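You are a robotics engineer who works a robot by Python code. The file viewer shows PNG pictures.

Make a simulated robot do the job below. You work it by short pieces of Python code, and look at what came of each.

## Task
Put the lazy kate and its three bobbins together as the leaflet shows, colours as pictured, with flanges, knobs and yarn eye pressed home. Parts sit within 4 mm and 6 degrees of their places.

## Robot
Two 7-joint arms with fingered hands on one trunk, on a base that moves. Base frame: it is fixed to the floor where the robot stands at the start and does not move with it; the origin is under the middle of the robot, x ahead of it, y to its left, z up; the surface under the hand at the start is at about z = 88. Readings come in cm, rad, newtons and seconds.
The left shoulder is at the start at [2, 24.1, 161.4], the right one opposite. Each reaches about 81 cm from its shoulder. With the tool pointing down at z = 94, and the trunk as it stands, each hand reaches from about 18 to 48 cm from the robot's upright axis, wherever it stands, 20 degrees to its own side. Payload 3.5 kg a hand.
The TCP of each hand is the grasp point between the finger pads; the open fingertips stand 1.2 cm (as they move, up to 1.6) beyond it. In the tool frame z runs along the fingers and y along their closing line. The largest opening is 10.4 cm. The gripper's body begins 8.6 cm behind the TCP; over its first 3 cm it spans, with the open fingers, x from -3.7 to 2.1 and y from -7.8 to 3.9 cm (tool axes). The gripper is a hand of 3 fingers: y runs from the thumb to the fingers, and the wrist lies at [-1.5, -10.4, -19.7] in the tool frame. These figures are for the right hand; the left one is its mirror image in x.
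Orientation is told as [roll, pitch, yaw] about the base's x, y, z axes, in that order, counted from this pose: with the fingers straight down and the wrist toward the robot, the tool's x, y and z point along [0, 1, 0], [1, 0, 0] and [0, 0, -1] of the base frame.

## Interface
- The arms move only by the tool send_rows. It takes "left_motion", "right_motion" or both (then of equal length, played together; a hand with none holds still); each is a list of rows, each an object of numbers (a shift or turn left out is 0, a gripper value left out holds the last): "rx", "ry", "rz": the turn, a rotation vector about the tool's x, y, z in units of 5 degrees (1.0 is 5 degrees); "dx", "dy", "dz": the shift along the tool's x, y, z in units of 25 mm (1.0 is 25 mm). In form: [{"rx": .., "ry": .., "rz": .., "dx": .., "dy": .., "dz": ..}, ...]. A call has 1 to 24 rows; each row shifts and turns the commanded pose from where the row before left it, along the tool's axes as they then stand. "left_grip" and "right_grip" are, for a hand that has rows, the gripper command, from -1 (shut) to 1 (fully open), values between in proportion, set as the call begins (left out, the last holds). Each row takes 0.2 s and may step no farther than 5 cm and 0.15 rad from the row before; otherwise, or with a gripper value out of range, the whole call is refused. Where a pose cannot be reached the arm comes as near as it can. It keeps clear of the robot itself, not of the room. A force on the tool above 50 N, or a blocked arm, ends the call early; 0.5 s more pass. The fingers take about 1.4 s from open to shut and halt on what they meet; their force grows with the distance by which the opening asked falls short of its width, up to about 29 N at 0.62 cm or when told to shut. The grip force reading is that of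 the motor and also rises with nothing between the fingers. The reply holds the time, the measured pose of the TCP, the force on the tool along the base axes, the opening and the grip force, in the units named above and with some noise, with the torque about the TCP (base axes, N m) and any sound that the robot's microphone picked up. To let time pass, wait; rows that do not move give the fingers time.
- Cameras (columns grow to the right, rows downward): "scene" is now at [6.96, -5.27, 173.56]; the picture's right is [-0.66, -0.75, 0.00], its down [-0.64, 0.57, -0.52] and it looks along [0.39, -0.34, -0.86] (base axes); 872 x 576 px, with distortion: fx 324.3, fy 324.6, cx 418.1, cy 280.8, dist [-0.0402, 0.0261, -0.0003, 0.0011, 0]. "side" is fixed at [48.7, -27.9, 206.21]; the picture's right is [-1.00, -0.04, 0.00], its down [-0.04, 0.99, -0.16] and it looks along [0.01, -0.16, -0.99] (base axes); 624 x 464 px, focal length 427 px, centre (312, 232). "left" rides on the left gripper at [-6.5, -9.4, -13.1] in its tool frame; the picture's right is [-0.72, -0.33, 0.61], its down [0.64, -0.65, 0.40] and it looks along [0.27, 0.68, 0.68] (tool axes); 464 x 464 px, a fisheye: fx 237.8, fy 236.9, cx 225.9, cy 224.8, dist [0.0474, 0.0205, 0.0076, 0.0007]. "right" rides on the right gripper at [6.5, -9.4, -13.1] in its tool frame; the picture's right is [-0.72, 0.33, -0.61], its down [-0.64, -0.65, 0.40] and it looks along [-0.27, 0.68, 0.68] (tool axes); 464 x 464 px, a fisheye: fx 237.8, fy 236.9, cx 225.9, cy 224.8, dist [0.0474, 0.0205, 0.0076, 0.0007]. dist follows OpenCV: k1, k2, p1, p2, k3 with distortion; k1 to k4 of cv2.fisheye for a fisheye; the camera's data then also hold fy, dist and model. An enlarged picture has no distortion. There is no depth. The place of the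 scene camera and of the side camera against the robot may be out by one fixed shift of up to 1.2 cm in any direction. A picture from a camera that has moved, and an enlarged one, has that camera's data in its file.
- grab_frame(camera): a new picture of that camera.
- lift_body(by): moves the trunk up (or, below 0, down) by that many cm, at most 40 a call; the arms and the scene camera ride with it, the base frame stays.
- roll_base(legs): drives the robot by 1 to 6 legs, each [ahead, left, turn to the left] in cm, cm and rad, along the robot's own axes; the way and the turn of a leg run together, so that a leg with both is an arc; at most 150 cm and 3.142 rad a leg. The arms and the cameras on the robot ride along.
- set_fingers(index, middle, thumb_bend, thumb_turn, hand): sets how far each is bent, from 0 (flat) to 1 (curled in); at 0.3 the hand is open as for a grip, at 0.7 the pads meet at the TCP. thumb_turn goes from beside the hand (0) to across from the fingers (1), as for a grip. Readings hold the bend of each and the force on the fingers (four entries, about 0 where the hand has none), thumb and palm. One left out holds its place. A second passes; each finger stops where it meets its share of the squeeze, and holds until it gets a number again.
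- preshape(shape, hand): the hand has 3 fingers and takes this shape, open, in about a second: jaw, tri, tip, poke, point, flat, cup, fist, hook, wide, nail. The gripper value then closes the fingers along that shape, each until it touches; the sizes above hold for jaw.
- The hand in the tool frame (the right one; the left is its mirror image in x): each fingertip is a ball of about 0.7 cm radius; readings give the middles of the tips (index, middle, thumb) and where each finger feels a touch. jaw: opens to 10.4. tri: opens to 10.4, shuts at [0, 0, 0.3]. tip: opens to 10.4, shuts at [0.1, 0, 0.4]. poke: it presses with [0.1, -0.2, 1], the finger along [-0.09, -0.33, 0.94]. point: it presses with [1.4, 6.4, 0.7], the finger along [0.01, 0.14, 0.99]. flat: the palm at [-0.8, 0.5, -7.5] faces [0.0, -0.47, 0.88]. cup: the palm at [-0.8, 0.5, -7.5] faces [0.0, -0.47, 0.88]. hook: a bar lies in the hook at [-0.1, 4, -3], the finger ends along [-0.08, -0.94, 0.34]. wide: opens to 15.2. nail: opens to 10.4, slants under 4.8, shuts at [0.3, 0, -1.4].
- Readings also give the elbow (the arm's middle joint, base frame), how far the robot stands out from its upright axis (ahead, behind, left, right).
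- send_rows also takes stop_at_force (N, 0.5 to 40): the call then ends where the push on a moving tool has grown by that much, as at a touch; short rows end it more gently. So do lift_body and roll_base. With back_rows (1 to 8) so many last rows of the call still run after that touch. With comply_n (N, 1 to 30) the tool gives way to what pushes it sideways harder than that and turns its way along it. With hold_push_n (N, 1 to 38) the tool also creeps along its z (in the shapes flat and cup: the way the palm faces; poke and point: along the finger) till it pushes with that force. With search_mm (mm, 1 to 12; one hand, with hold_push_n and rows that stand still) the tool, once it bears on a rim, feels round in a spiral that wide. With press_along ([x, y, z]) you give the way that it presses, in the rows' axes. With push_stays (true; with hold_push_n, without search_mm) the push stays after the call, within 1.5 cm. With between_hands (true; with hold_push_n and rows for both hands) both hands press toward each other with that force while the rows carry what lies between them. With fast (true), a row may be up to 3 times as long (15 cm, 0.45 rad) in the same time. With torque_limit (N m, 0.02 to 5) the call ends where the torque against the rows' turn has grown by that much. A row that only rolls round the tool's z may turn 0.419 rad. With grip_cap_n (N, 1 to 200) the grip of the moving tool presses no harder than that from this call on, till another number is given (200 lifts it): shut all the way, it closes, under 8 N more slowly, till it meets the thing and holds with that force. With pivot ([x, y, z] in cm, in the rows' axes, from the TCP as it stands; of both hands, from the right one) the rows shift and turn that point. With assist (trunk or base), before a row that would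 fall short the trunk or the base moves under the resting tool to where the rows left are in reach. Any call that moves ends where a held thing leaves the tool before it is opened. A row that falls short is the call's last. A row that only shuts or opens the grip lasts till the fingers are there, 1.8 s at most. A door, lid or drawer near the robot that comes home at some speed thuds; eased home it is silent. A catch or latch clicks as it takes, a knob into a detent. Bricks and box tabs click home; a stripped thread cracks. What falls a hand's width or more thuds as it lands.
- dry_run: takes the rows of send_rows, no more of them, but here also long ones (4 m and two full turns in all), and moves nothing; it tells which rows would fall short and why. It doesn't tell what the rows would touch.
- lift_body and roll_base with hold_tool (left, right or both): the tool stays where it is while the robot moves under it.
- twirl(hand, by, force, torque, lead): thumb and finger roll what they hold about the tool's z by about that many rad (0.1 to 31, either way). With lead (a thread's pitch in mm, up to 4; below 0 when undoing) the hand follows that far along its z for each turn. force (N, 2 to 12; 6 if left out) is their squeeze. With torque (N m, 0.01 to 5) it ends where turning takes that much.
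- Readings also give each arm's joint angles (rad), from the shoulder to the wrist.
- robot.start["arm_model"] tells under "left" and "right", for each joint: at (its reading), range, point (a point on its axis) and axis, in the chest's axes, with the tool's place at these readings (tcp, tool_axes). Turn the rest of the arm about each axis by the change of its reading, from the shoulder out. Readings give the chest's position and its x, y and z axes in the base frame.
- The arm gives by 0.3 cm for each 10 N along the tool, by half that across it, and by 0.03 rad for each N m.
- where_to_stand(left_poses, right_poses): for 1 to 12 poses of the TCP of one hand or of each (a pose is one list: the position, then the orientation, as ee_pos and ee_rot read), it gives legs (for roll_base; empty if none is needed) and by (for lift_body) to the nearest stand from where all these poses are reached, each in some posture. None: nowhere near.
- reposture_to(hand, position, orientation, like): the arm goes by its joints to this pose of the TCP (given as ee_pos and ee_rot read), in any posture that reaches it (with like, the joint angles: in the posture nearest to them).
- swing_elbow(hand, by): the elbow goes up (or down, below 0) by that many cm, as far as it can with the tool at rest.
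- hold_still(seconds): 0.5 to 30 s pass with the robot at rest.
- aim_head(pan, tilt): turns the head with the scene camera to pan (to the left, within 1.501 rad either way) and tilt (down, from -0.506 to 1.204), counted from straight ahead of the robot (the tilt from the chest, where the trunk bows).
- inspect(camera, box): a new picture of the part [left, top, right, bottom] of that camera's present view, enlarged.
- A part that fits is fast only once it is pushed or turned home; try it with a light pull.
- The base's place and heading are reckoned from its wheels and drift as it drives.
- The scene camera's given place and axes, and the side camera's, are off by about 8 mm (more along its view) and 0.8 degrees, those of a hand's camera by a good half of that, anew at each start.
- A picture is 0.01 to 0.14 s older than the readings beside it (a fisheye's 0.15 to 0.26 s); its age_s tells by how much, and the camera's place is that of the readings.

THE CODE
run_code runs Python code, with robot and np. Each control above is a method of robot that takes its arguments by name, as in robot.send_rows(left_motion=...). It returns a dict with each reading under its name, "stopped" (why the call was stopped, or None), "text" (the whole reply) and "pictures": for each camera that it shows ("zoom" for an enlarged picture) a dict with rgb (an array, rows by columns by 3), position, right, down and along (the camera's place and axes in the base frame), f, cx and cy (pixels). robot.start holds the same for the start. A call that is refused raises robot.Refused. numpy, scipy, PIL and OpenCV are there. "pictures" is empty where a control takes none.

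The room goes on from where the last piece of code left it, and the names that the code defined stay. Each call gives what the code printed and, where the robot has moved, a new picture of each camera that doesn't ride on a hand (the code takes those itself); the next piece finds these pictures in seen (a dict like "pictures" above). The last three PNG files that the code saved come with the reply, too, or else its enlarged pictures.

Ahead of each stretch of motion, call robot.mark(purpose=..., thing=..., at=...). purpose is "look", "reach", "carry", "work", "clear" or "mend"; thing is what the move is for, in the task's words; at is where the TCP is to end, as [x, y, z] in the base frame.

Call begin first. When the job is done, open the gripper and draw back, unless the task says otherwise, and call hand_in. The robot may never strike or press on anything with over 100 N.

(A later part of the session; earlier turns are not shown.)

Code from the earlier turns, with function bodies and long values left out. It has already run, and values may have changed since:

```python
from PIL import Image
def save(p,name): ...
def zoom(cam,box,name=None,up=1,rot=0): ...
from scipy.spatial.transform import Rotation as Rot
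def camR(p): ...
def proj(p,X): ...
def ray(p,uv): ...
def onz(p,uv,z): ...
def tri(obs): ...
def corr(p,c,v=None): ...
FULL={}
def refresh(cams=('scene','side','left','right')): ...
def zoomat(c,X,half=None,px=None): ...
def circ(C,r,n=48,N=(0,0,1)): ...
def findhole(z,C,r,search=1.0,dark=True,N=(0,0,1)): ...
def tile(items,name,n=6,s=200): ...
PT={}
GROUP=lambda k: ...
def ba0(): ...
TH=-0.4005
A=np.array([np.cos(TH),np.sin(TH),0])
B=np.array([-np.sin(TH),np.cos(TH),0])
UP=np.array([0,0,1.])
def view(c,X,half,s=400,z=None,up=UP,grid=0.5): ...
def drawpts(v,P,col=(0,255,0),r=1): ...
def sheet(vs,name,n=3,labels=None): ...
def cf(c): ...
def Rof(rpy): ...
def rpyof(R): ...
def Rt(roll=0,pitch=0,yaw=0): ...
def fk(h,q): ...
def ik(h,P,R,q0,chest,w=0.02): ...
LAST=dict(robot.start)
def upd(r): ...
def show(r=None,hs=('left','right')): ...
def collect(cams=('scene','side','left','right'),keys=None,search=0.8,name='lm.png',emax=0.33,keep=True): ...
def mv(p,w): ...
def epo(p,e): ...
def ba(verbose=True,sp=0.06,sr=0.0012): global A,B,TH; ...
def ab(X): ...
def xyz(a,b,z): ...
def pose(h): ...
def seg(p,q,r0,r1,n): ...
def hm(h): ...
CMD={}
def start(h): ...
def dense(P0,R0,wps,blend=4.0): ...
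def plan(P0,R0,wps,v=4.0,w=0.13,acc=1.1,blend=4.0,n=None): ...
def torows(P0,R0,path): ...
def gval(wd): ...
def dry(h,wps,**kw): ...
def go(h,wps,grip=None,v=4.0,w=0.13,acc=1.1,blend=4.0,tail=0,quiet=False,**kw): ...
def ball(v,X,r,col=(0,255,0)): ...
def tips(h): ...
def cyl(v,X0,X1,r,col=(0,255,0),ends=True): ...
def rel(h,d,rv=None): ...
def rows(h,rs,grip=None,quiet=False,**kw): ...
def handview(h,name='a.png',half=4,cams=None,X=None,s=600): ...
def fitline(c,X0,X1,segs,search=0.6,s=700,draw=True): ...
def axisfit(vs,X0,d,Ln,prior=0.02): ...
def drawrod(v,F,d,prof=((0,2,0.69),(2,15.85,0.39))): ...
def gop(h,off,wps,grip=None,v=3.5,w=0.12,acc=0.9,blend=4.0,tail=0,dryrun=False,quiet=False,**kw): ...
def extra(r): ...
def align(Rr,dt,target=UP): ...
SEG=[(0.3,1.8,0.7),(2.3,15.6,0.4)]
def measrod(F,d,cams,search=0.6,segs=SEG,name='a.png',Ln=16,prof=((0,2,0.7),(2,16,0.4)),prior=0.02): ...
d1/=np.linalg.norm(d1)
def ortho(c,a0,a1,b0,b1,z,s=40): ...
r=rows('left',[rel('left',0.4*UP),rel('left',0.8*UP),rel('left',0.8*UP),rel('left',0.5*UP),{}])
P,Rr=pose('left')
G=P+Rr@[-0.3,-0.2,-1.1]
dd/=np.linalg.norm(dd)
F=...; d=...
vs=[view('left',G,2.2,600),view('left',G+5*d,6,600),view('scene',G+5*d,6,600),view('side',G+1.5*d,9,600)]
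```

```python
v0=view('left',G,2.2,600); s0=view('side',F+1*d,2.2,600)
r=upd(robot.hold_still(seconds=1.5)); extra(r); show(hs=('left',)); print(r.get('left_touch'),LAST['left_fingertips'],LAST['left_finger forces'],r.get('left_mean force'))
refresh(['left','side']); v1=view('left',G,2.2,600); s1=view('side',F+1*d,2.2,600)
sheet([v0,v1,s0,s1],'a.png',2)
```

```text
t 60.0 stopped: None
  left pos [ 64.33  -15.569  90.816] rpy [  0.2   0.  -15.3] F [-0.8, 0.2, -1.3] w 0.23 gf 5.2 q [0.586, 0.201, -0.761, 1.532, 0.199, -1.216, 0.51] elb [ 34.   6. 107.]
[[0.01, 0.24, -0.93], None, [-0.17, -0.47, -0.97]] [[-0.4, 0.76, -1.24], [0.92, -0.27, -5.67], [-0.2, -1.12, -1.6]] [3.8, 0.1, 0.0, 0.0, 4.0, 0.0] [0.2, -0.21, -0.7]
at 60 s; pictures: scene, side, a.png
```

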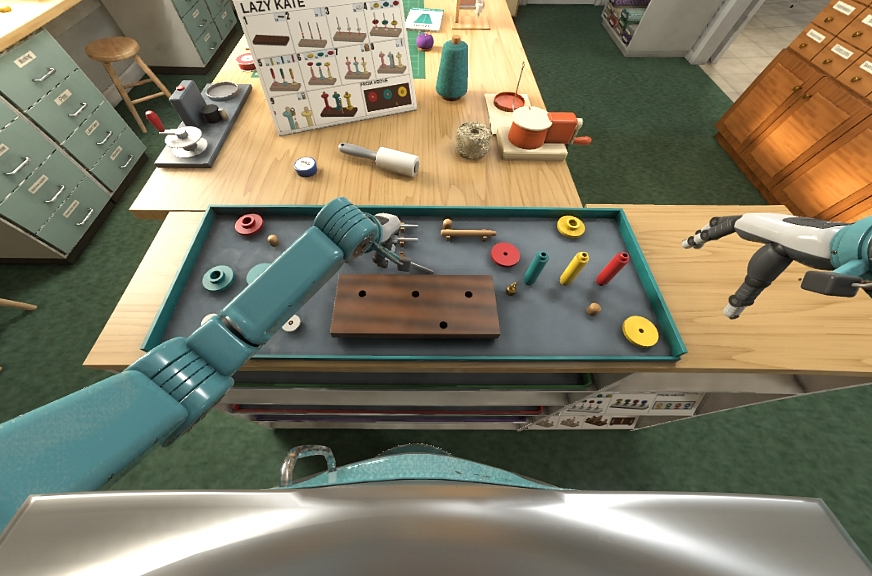

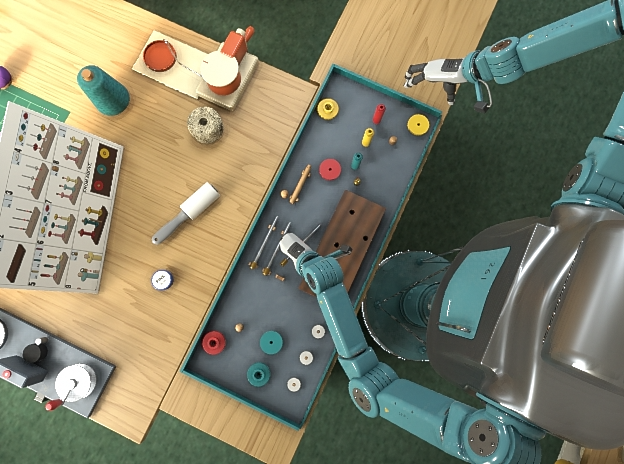

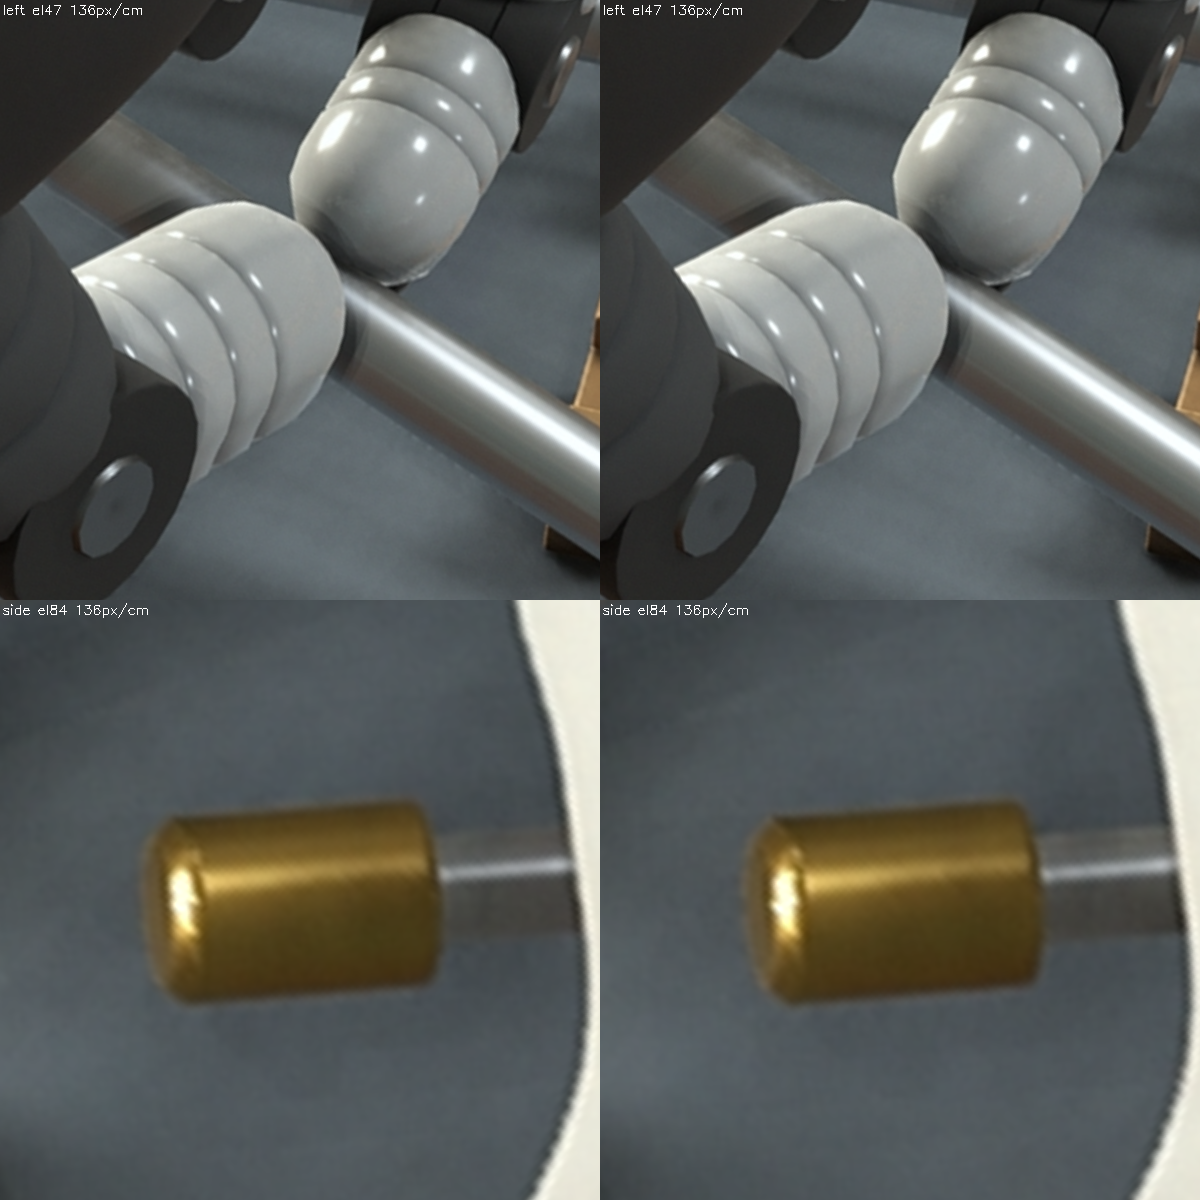

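```python
r=rows('left',[rel('left',0.4*UP),rel('left',0.5*UP),rel('left',0.3*UP),{}]); print(r.get('left_touch'))
P,Rr=pose('left'); G=P+Rr@[-0.26,-0.23,-0.95]
dd=d-0.06*UP; dd/=np.linalg.norm(dd)
F,d=measrod(G-6.3*dd,dd,['side','left','scene'],0.8,segs={'side':SEG,'left':[(7.2,14.5,0.4)],'scene':[(11,15.6,0.4)]})
print('tool',Rr.T@(F+6.3*d-P),Rr.T@d,ab(F+16*d))
```

```text
t 61.0 stopped: None
  left pos [ 64.409 -15.73   91.926] rpy [  0.2   0.1 -15.3] F [0.5, 0.5, -1.1] w 0.23 gf 4.9 q [0.599, 0.202, -0.754, 1.566, 0.209, -1.257, 0.508] elb [ 34.   7. 107.]
   tips [[-0.4, 0.76, -1.24], [0.92, -0.27, -5.67], [-0.2, -1.12, -1.6]] ff [3.9, 0.1, 0.1, 0.0, 4.1, 0.1] tq [-0.02, -0.03, 0.0]
[[-0.05, 0.12, -0.81], None, [-0.18, -0.47, -0.93]]
F [65.808 -9.991 94.2  ] d [-0.247 -0.936 -0.25 ] res [ 0.     0.002  0.005  0.029 -0.018 -0.019] q [1.33, 1.79, 2.07]
tool [-0.193 -0.108 -0.7  ] [-0.969  0.01   0.247] [ 61.864 -24.973  90.203]
at 61 s; pictures: scene, side, a.png
```

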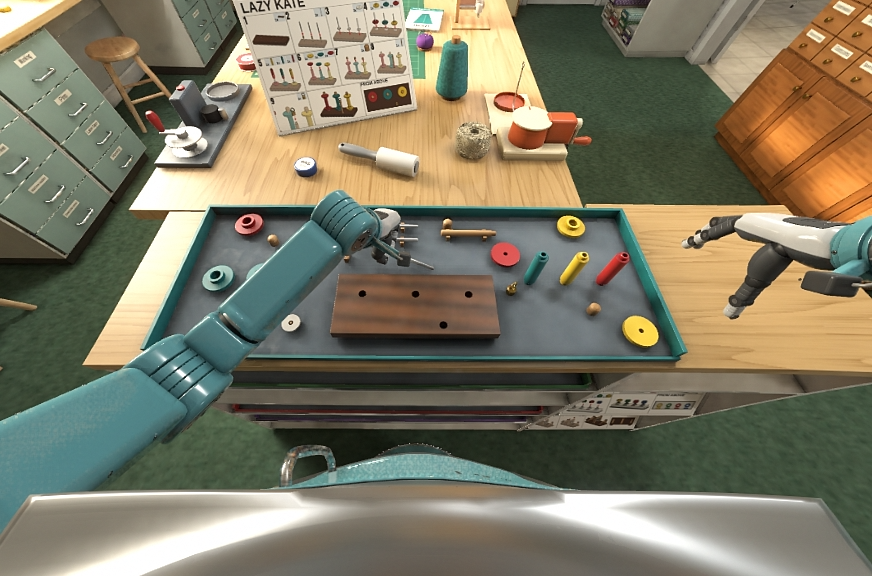

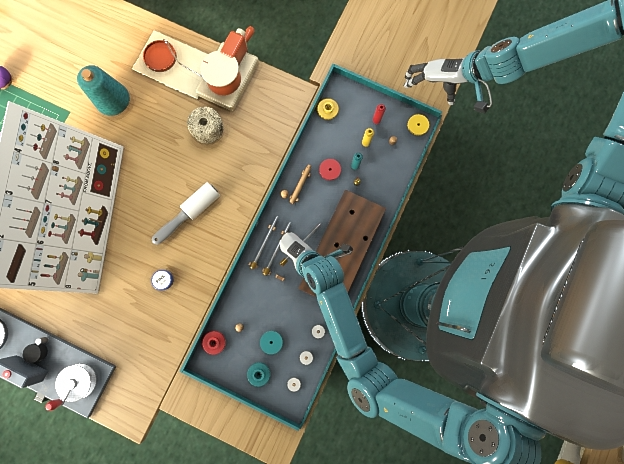

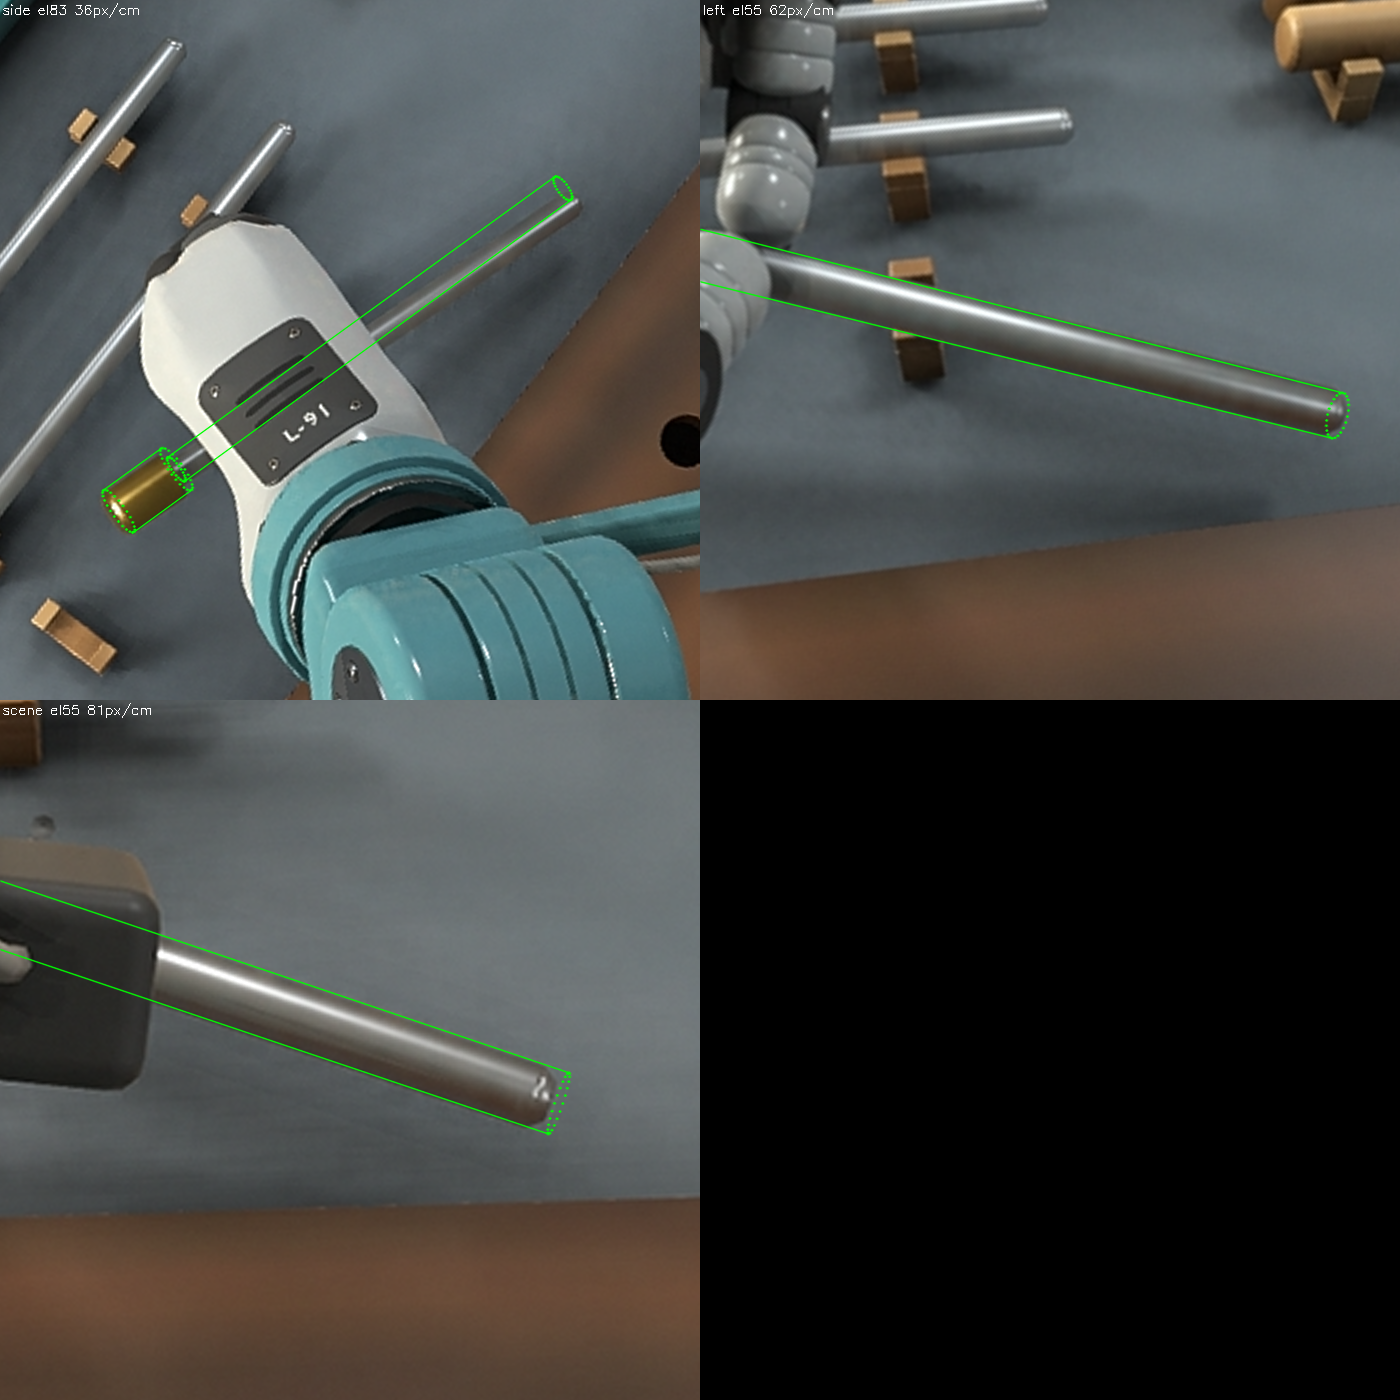

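```python
dd=xyz(61.3,-24.95,91.05)-xyz(65.85,-9.99,94.15); dd/=np.linalg.norm(dd)
F,d=measrod(xyz(65.85,-9.99,94.15),dd,['side','left','scene'],0.15,segs={'side':SEG,'left':[(7.2,14.5,0.4)],'scene':[(11,15.6,0.4)]},name=None)
Ft=Rr.T@(F-P); dt=Rr.T@d; print(Ft+6.3*dt,dt)
Rg=align(Rt(-11,0,0),dt,-B); print(np.degrees(rpyof(Rg)-[0,0,TH]))
robot.mark(purpose='mend',thing='first rod',at=list(xyz(65,-12,90)))
r=gop('left',Ft,[(xyz(65.4,-7.6,93.2),align(Rt(-11,0,-7),dt,Rot.from_euler('z',-7,degrees=True).apply(-B)),2),(xyz(65.03,-5.7,91.75),Rg)],v=1.2,w=0.05,acc=0.4,tail=1)
P,Rr=pose('left')
F,d=measrod(P+Rr@Ft,Rr@dt,['side','left','scene'],0.25,segs={'side':SEG,'left':[(7.2,14.5,0.4)],'scene':[(0.3,1.8,0.7),(2.3,15.6,0.4)]})
print(ab(F+16*d))
```

```text
F [65.771 -9.984 94.237] d [-0.283 -0.938 -0.2  ] res [ 0.     0.001  0.004  0.009 -0.01  -0.004] q [1.33, 1.59, 1.89]
[-0.266 -0.367 -1.053] [-0.98  -0.025  0.197]
[-11.345   0.004   1.453]
12 rows; miss [-0.143  0.092  0.031] [-0.28 -0.08 -0.41]
t 63.5 stopped: None
  left pos [ 65.253 -11.845  90.696] rpy [-11.6  -0.2   1. ] F [0.2, 0.0, -1.3] w 0.23 gf 4.8 q [0.485, 0.232, -0.588, 1.576, 0.192, -1.175, 0.702] elb [ 31.   8. 106.]
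   tips [[-0.4, 0.76, -1.24], [0.92, -0.27, -5.67], [-0.2, -1.12, -1.6]] ff [3.9, 0.1, 0.0, 0.0, 4.0, 0.1] touch [[0.0, 0.16, -0.88], None, [-0.17, -0.51, -1.02]]
F [65.111 -5.602 91.852] d [-0.022 -0.999  0.027] res [-0.002 -0.004  0.058  0.051 -0.034 -0.07 ] q [1.27, 1.81, 1.64]
[ 64.752 -21.592  92.283]
at 64 s; pictures: scene, side, a.png
```

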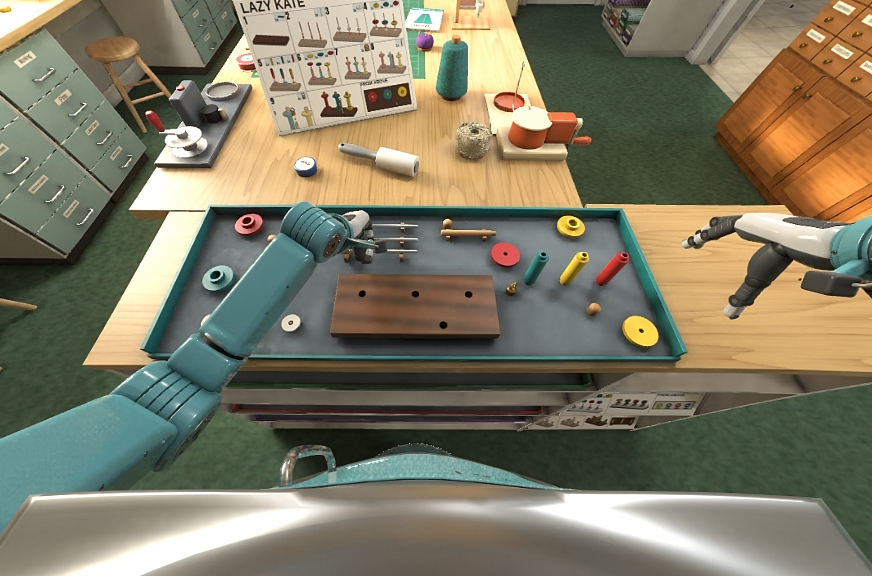

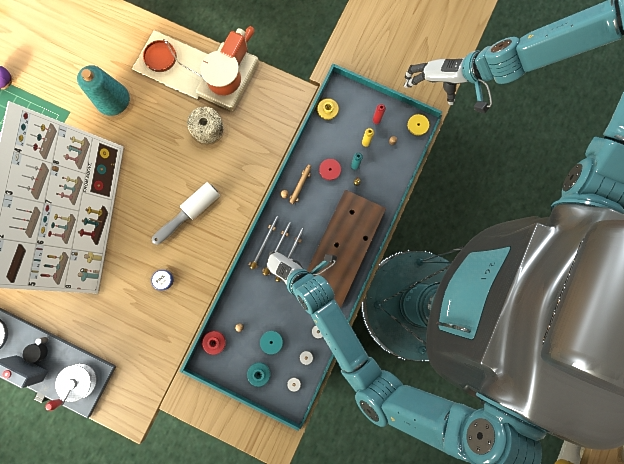

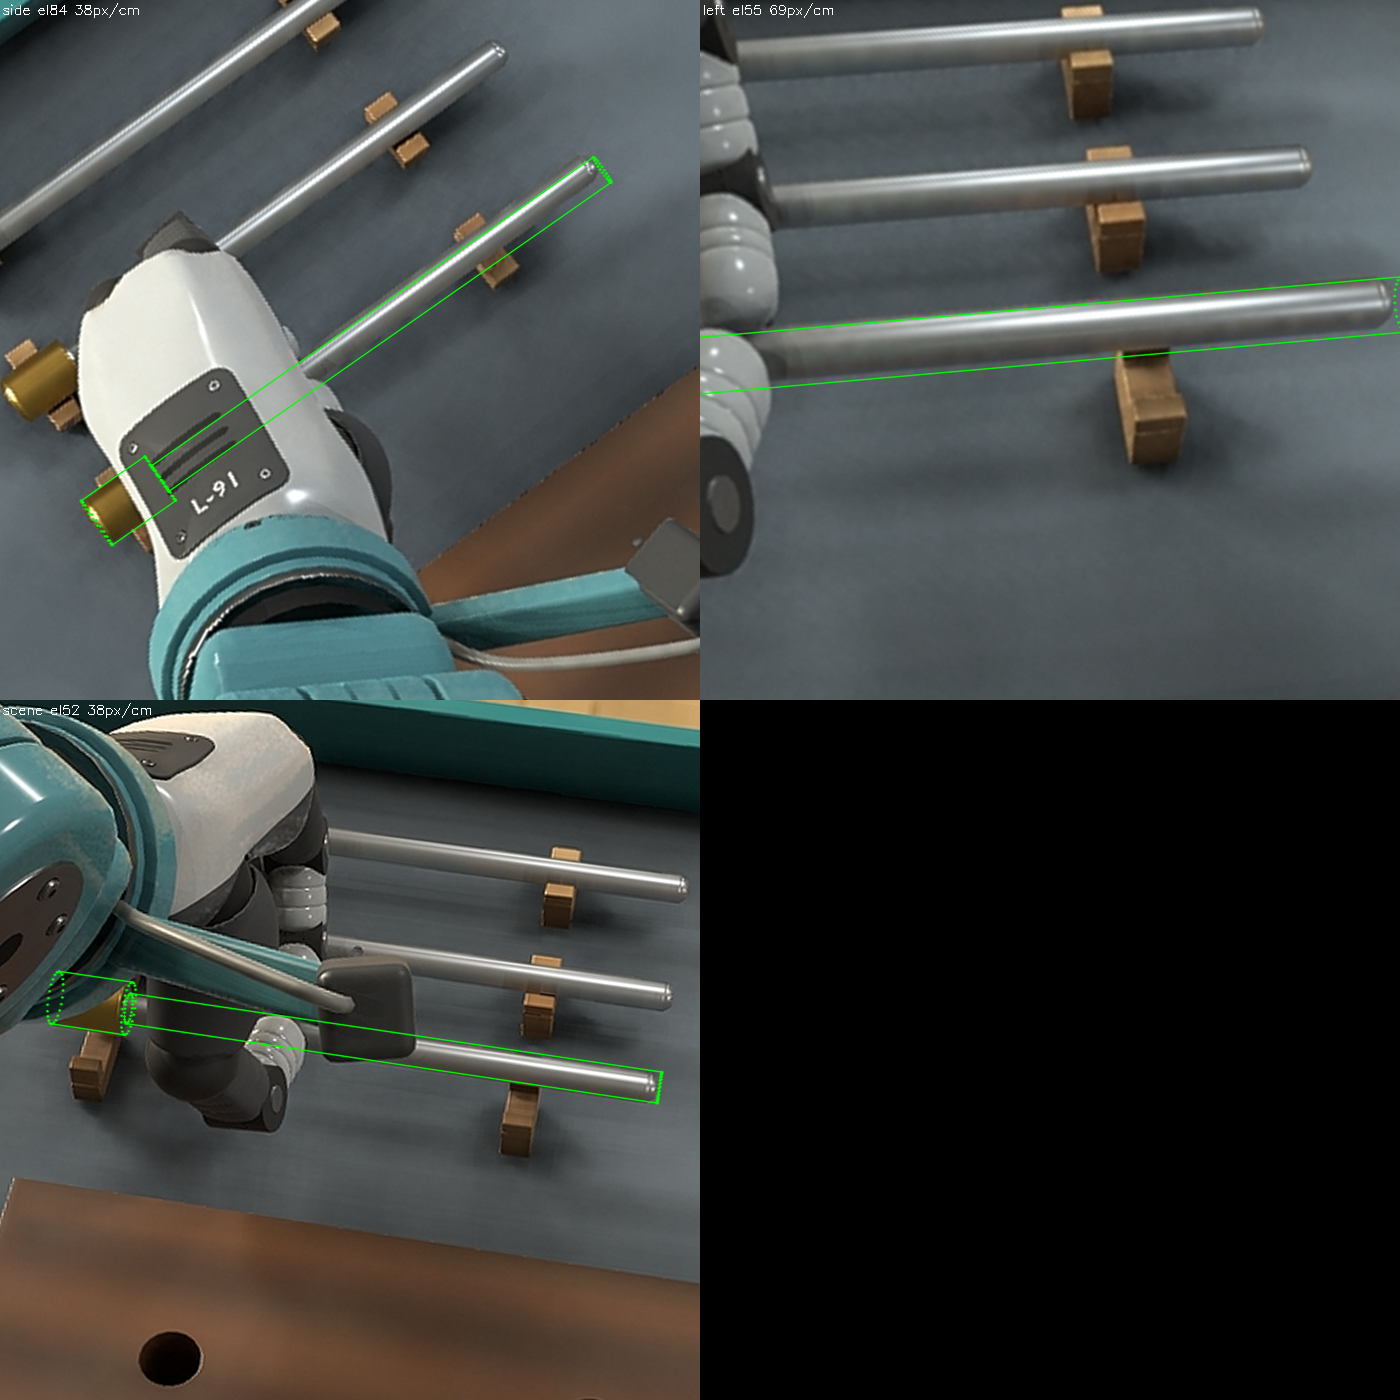

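```python
r=rows('left',[rel('left',-0.4*UP),rel('left',-0.35*UP),rel('left',-0.2*UP),rel('left',-0.15*UP),{}],stop_at_force=2); print(r.get('left_touch'))
vs=handview('left',half=8,cams=['left','side'],X=xyz(65,-14,90.7),s=660)
```

```text
t 64.7 stopped: None
  left pos [ 65.331 -11.877  89.766] rpy [-11.5  -0.2   1. ] F [-0.6, 1.6, -0.3] w 0.28 gf 5.6 q [0.48, 0.227, -0.592, 1.548, 0.183, -1.145, 0.7] elb [ 31.   7. 105.]
   tips [[-0.4, 0.76, -1.24], [0.92, -0.27, -5.67], [-0.2, -1.12, -1.6]] ff [3.7, 0.1, 0.1, 0.1, 4.7, 0.0] tq [0.02, 0.07, -0.01]
[[-0.15, 0.18, -0.9], None, [-0.24, -0.47, -0.97]]
at 65 s; pictures: scene, side, a.png
```

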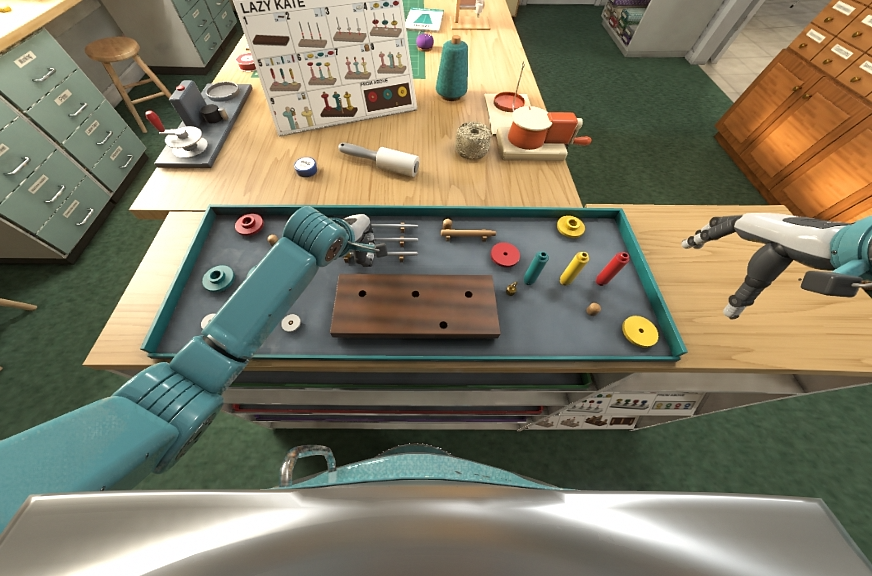

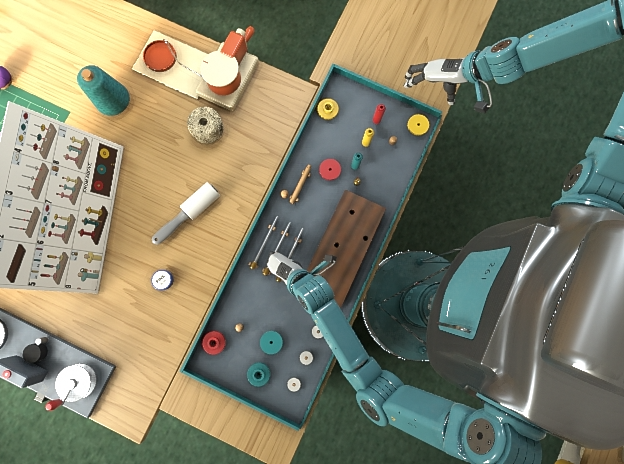

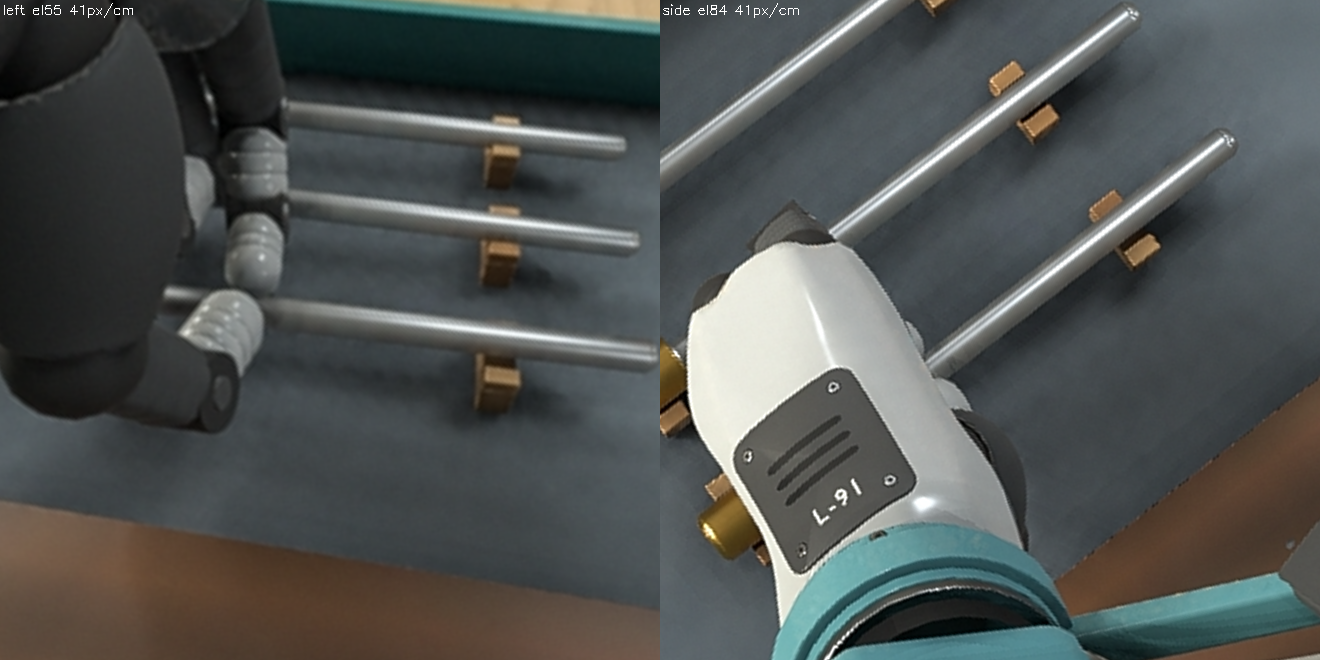

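```python
r=rows('left',[rel('left',-0.2*A),rel('left',-0.22*UP),{}],stop_at_force=3)
r=rows('left',[{}],grip=gval(1.5))
vs=handview('left',half=8,cams=['left','side'],X=xyz(65,-14,90.7),s=660)
```

```text
t 65.6 stopped: None
  left pos [ 65.133 -11.896  89.596] rpy [-11.6  -0.2   1. ] F [-0.5, 0.5, 1.0] w 0.26 gf 4.5 q [0.473, 0.229, -0.593, 1.552, 0.182, -1.141, 0.702] elb [ 31.   8. 106.]
   tips [[-0.4, 0.76, -1.24], [0.92, -0.27, -5.67], [-0.2, -1.12, -1.6]] ff [4.2, 0.0, 0.1, 0.1, 5.0, 0.0] tq [-0.01, 0.0, -0.06]
t 67.1 stopped: None
  left pos [ 65.062 -11.806  89.526] rpy [-11.6  -0.2   1. ] F [-1.4, 0.8, 0.9] w 1.47 gf 0.0 q [0.471, 0.229, -0.593, 1.552, 0.18, -1.14, 0.702] elb [ 31.   8. 106.]
   tips [[-0.31, 1.36, -1.43], [0.91, -0.4, -4.86], [-0.15, -1.52, -1.41]] ff [1.4, 0.0, 0.1, 0.0, 0.0, 0.0] tq [-0.03, -0.03, 0.01]
at 67 s; pictures: scene, side, a.png
```

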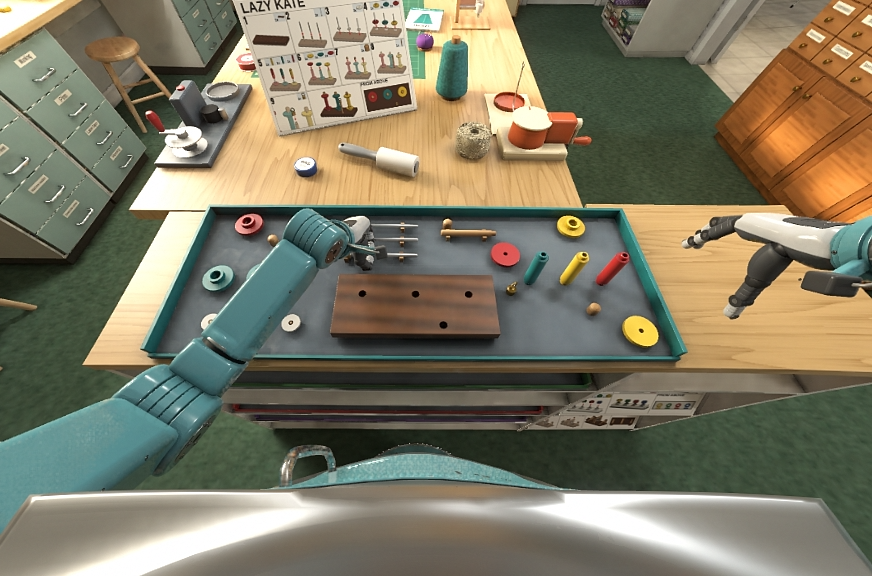

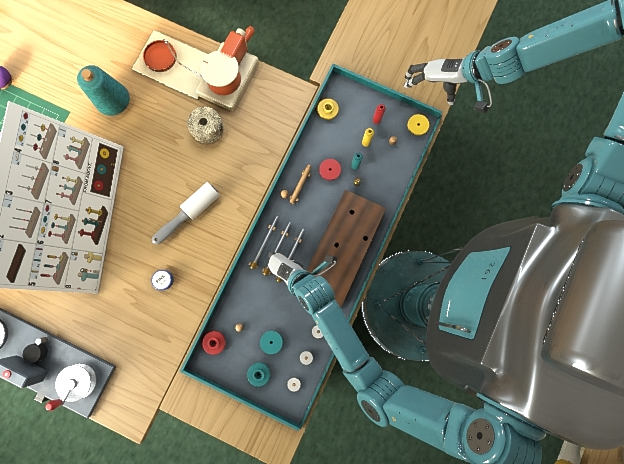

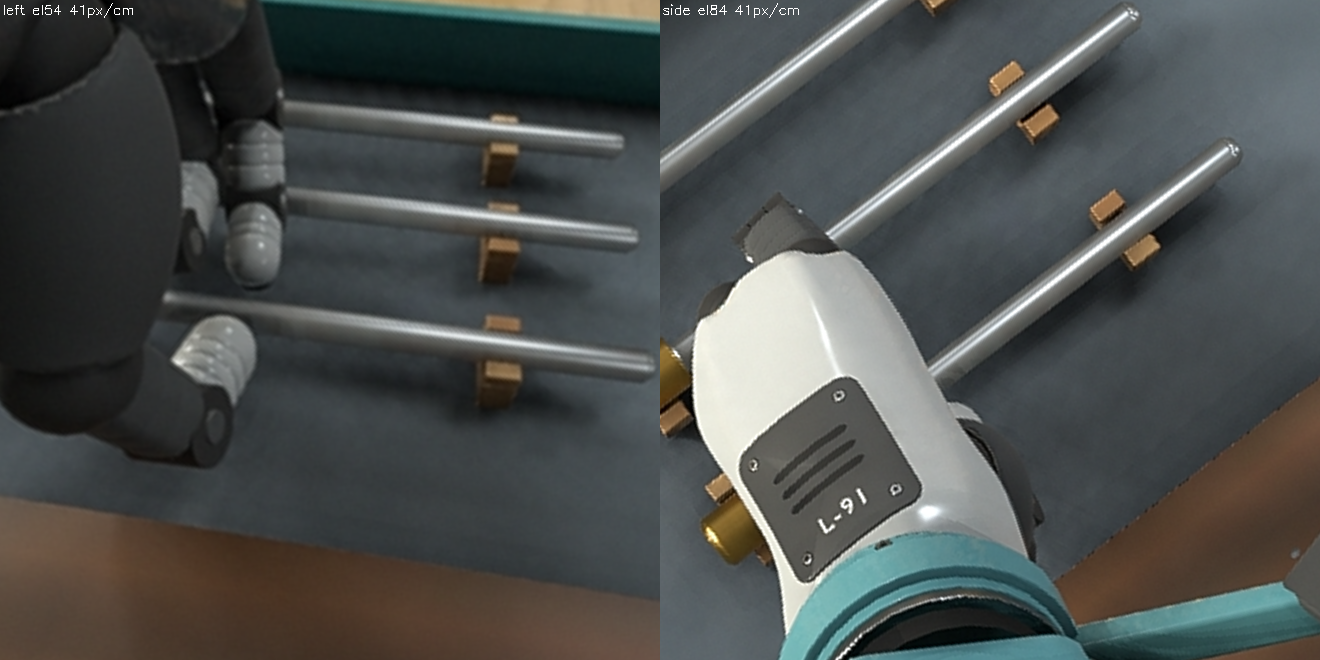

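```python
def go2(wl,wr,gl=None,gr=None,v=4.0,w=0.13,acc=1.1,blend=4.0,dryrun=False,**kw):
    S={h:start(h) for h in('left','right')}; W={'left':wl,'right':wr}
    N=max(len(plan(*S[h],W[h],v,w,acc,blend)) for h in S)
    paths={h:plan(*S[h],W[h],v,w,acc,blend,n=N) for h in S}; rs={h:torows(*S[h],paths[h]) for h in S}
    if dryrun:
        print(N,robot.dry_run(left_motion=rs['left'][:24],right_motion=rs['right'][:24])['text'].split('\n')[0]); return paths
    for i in range(0,N,24):
        a={h+'_motion':rs[h][i:i+24] for h in S}
        if i==0 and gl is not None: a['left_grip']=gl
        if i==0 and gr is not None: a['right_grip']=gr
        r=upd(robot.send_rows(**a,**kw)); extra(r)
        if r['stopped']: break
    for h in S:
        if r['stopped']: CMD.pop(h,None)
        else: CMD[h]=paths[h][-1]
        print(h,N,'rows; miss',ab(pose(h)[0])-ab(paths[h][-1][0]))
    show(); return r
robot.mark(purpose='reach',thing='first rod',at=list(xyz(65,-15,91)))
r=upd(robot.preshape(shape='tri',hand='right')); extra(r); print(LAST['right_fingertips'])
P,Rr=pose('left')
wl=[(P+4*UP-0.1*A,Rr,2),(xyz(57,0,101),Rt(-22,0,-25),6),(xyz(51,7,100),Rt(-25,0,-45))]
wr=[(xyz(58,-38,107),Rt(25,0,0),10),(xyz(65.03,-16.5,97),Rt(45,0,0))]
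paths=go2(wl,wr,dryrun=True)
print([round(float(np.linalg.norm(a[0]-b[0])),0) for a,b in zip(paths['left'],paths['right'])])
```

```text
[[0.81, 5.76, 0.31], [-0.83, 5.77, 0.33], [-0.04, -5.91, 0.21]]
17 every row is in reach
[56.0, 54.0, 51.0, 48.0, 45.0, 43.0, 40.0, 38.0, 35.0, 33.0, 32.0, 30.0, 29.0, 28.0, 28.0, 28.0, 28.0]
at 68 s; pictures: scene, side
```

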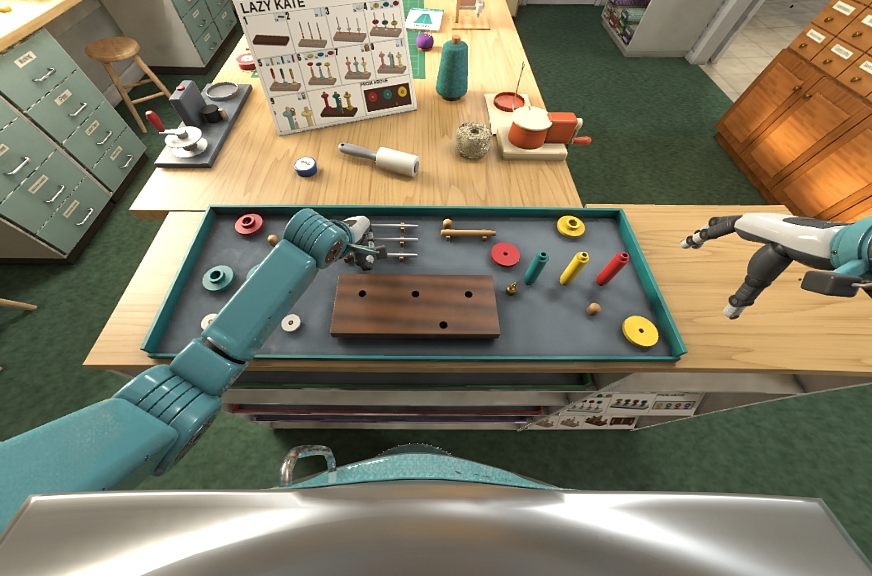

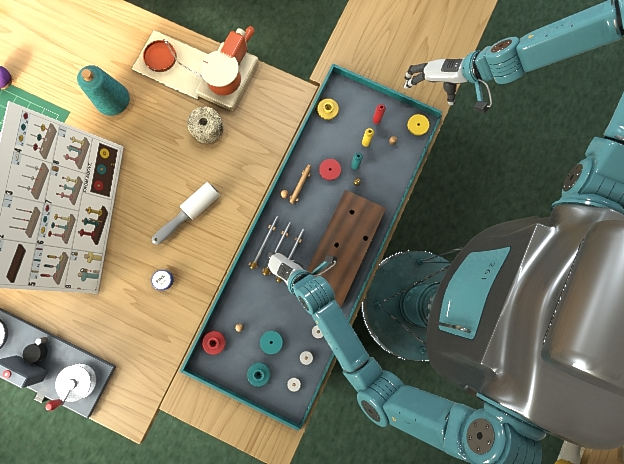

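```python
r=go2(wl,wr,gr=gval(2.4)); print(LAST['right_fingertips'])
new=collect(cams=('scene','left','right'),name='lm.png'); print([(o['k'],o['cam']) for o in new]); ba()
Image.fromarray(np.hstack([FULL['left']['rgb'],FULL['right']['rgb']])).resize((1392,696),Image.LANCZOS).save('hands.png')
```

```text
left 17 rows; miss [ 0.004 -0.149  0.036]
right 17 rows; miss [-0.006  0.009 -0.064]
t 72.5 stopped: None
  left pos [ 51.004   6.851 100.036] rpy [-25.2   0.3 -44.7] F [-0.3, -0.8, 0.7] w 1.58 gf 0.0 q [0.248, 0.89, -0.14, 1.772, 1.576, -1.375, -0.375] elb [ 23.  26. 113.]
  right pos [ 65.024 -16.491  96.936] rpy [44.9 -0.2  0.2] F [-0.6, 0.6, 0.4] w 2.42 gf 0.1 q [0.595, 0.206, -0.789, 1.51, 0.51, -0.785, 1.035] elb [ 33. -50. 107.]
[[0.86, 1.87, 0.42], [-0.84, 1.94, 0.41], [0.0, -2.02, 0.28]]
[('h1', 'scene'), ('h2', 'scene'), ('h3', 'scene'), ('h4', 'scene'), ('w1', 'scene'), ('w2', 'scene'), ('w3', 'scene'), ('tU', 'scene'), ('yU', 'scene'), ('yB', 'scene'), ('rB', 'scene'), ('h1', 'left'), ('h2', 'left'), ('h3', 'left'), ('h4', 'left'), ('w1', 'left'), ('w2', 'left'), ('w3', 'left'), ('rU', 'left'), ('h1', 'right'), ('tU', 'right')]
n 184 rms 0.0039 max 0.014 TH -0.40187060899749083 h2 [ 54.775 -21.116  92.14 ] sd [0.09  0.071] 0.08247781705422005
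  left [-0.128  0.346  0.046] [ 0.077 -0.214 -0.673] sd [0.076 0.095 0.071]
  right [-0.088  0.126  0.201] [-0.329 -0.167  0.093] sd [0.084 0.101 0.082]
  scene [-0.496 -0.718 -0.697] [-0.716  0.443 -0.529] sd [0.081 0.113 0.09 ]
  scene0 [-0.487 -0.731 -0.804] [-0.797  0.445 -0.51 ] sd [0.131 0.156 0.112]
  side [ 0.288 -0.112 -0.237] [-0.949  0.063  0.324] sd [0.119 0.112 0.108]
  view shifts max [0.083 0.148 0.126 0.001 0.002 0.002] ep {0: array([ 0.051, -0.353, -0.003])}
at 73 s; pictures: scene, side, lm.png, hands.png
```

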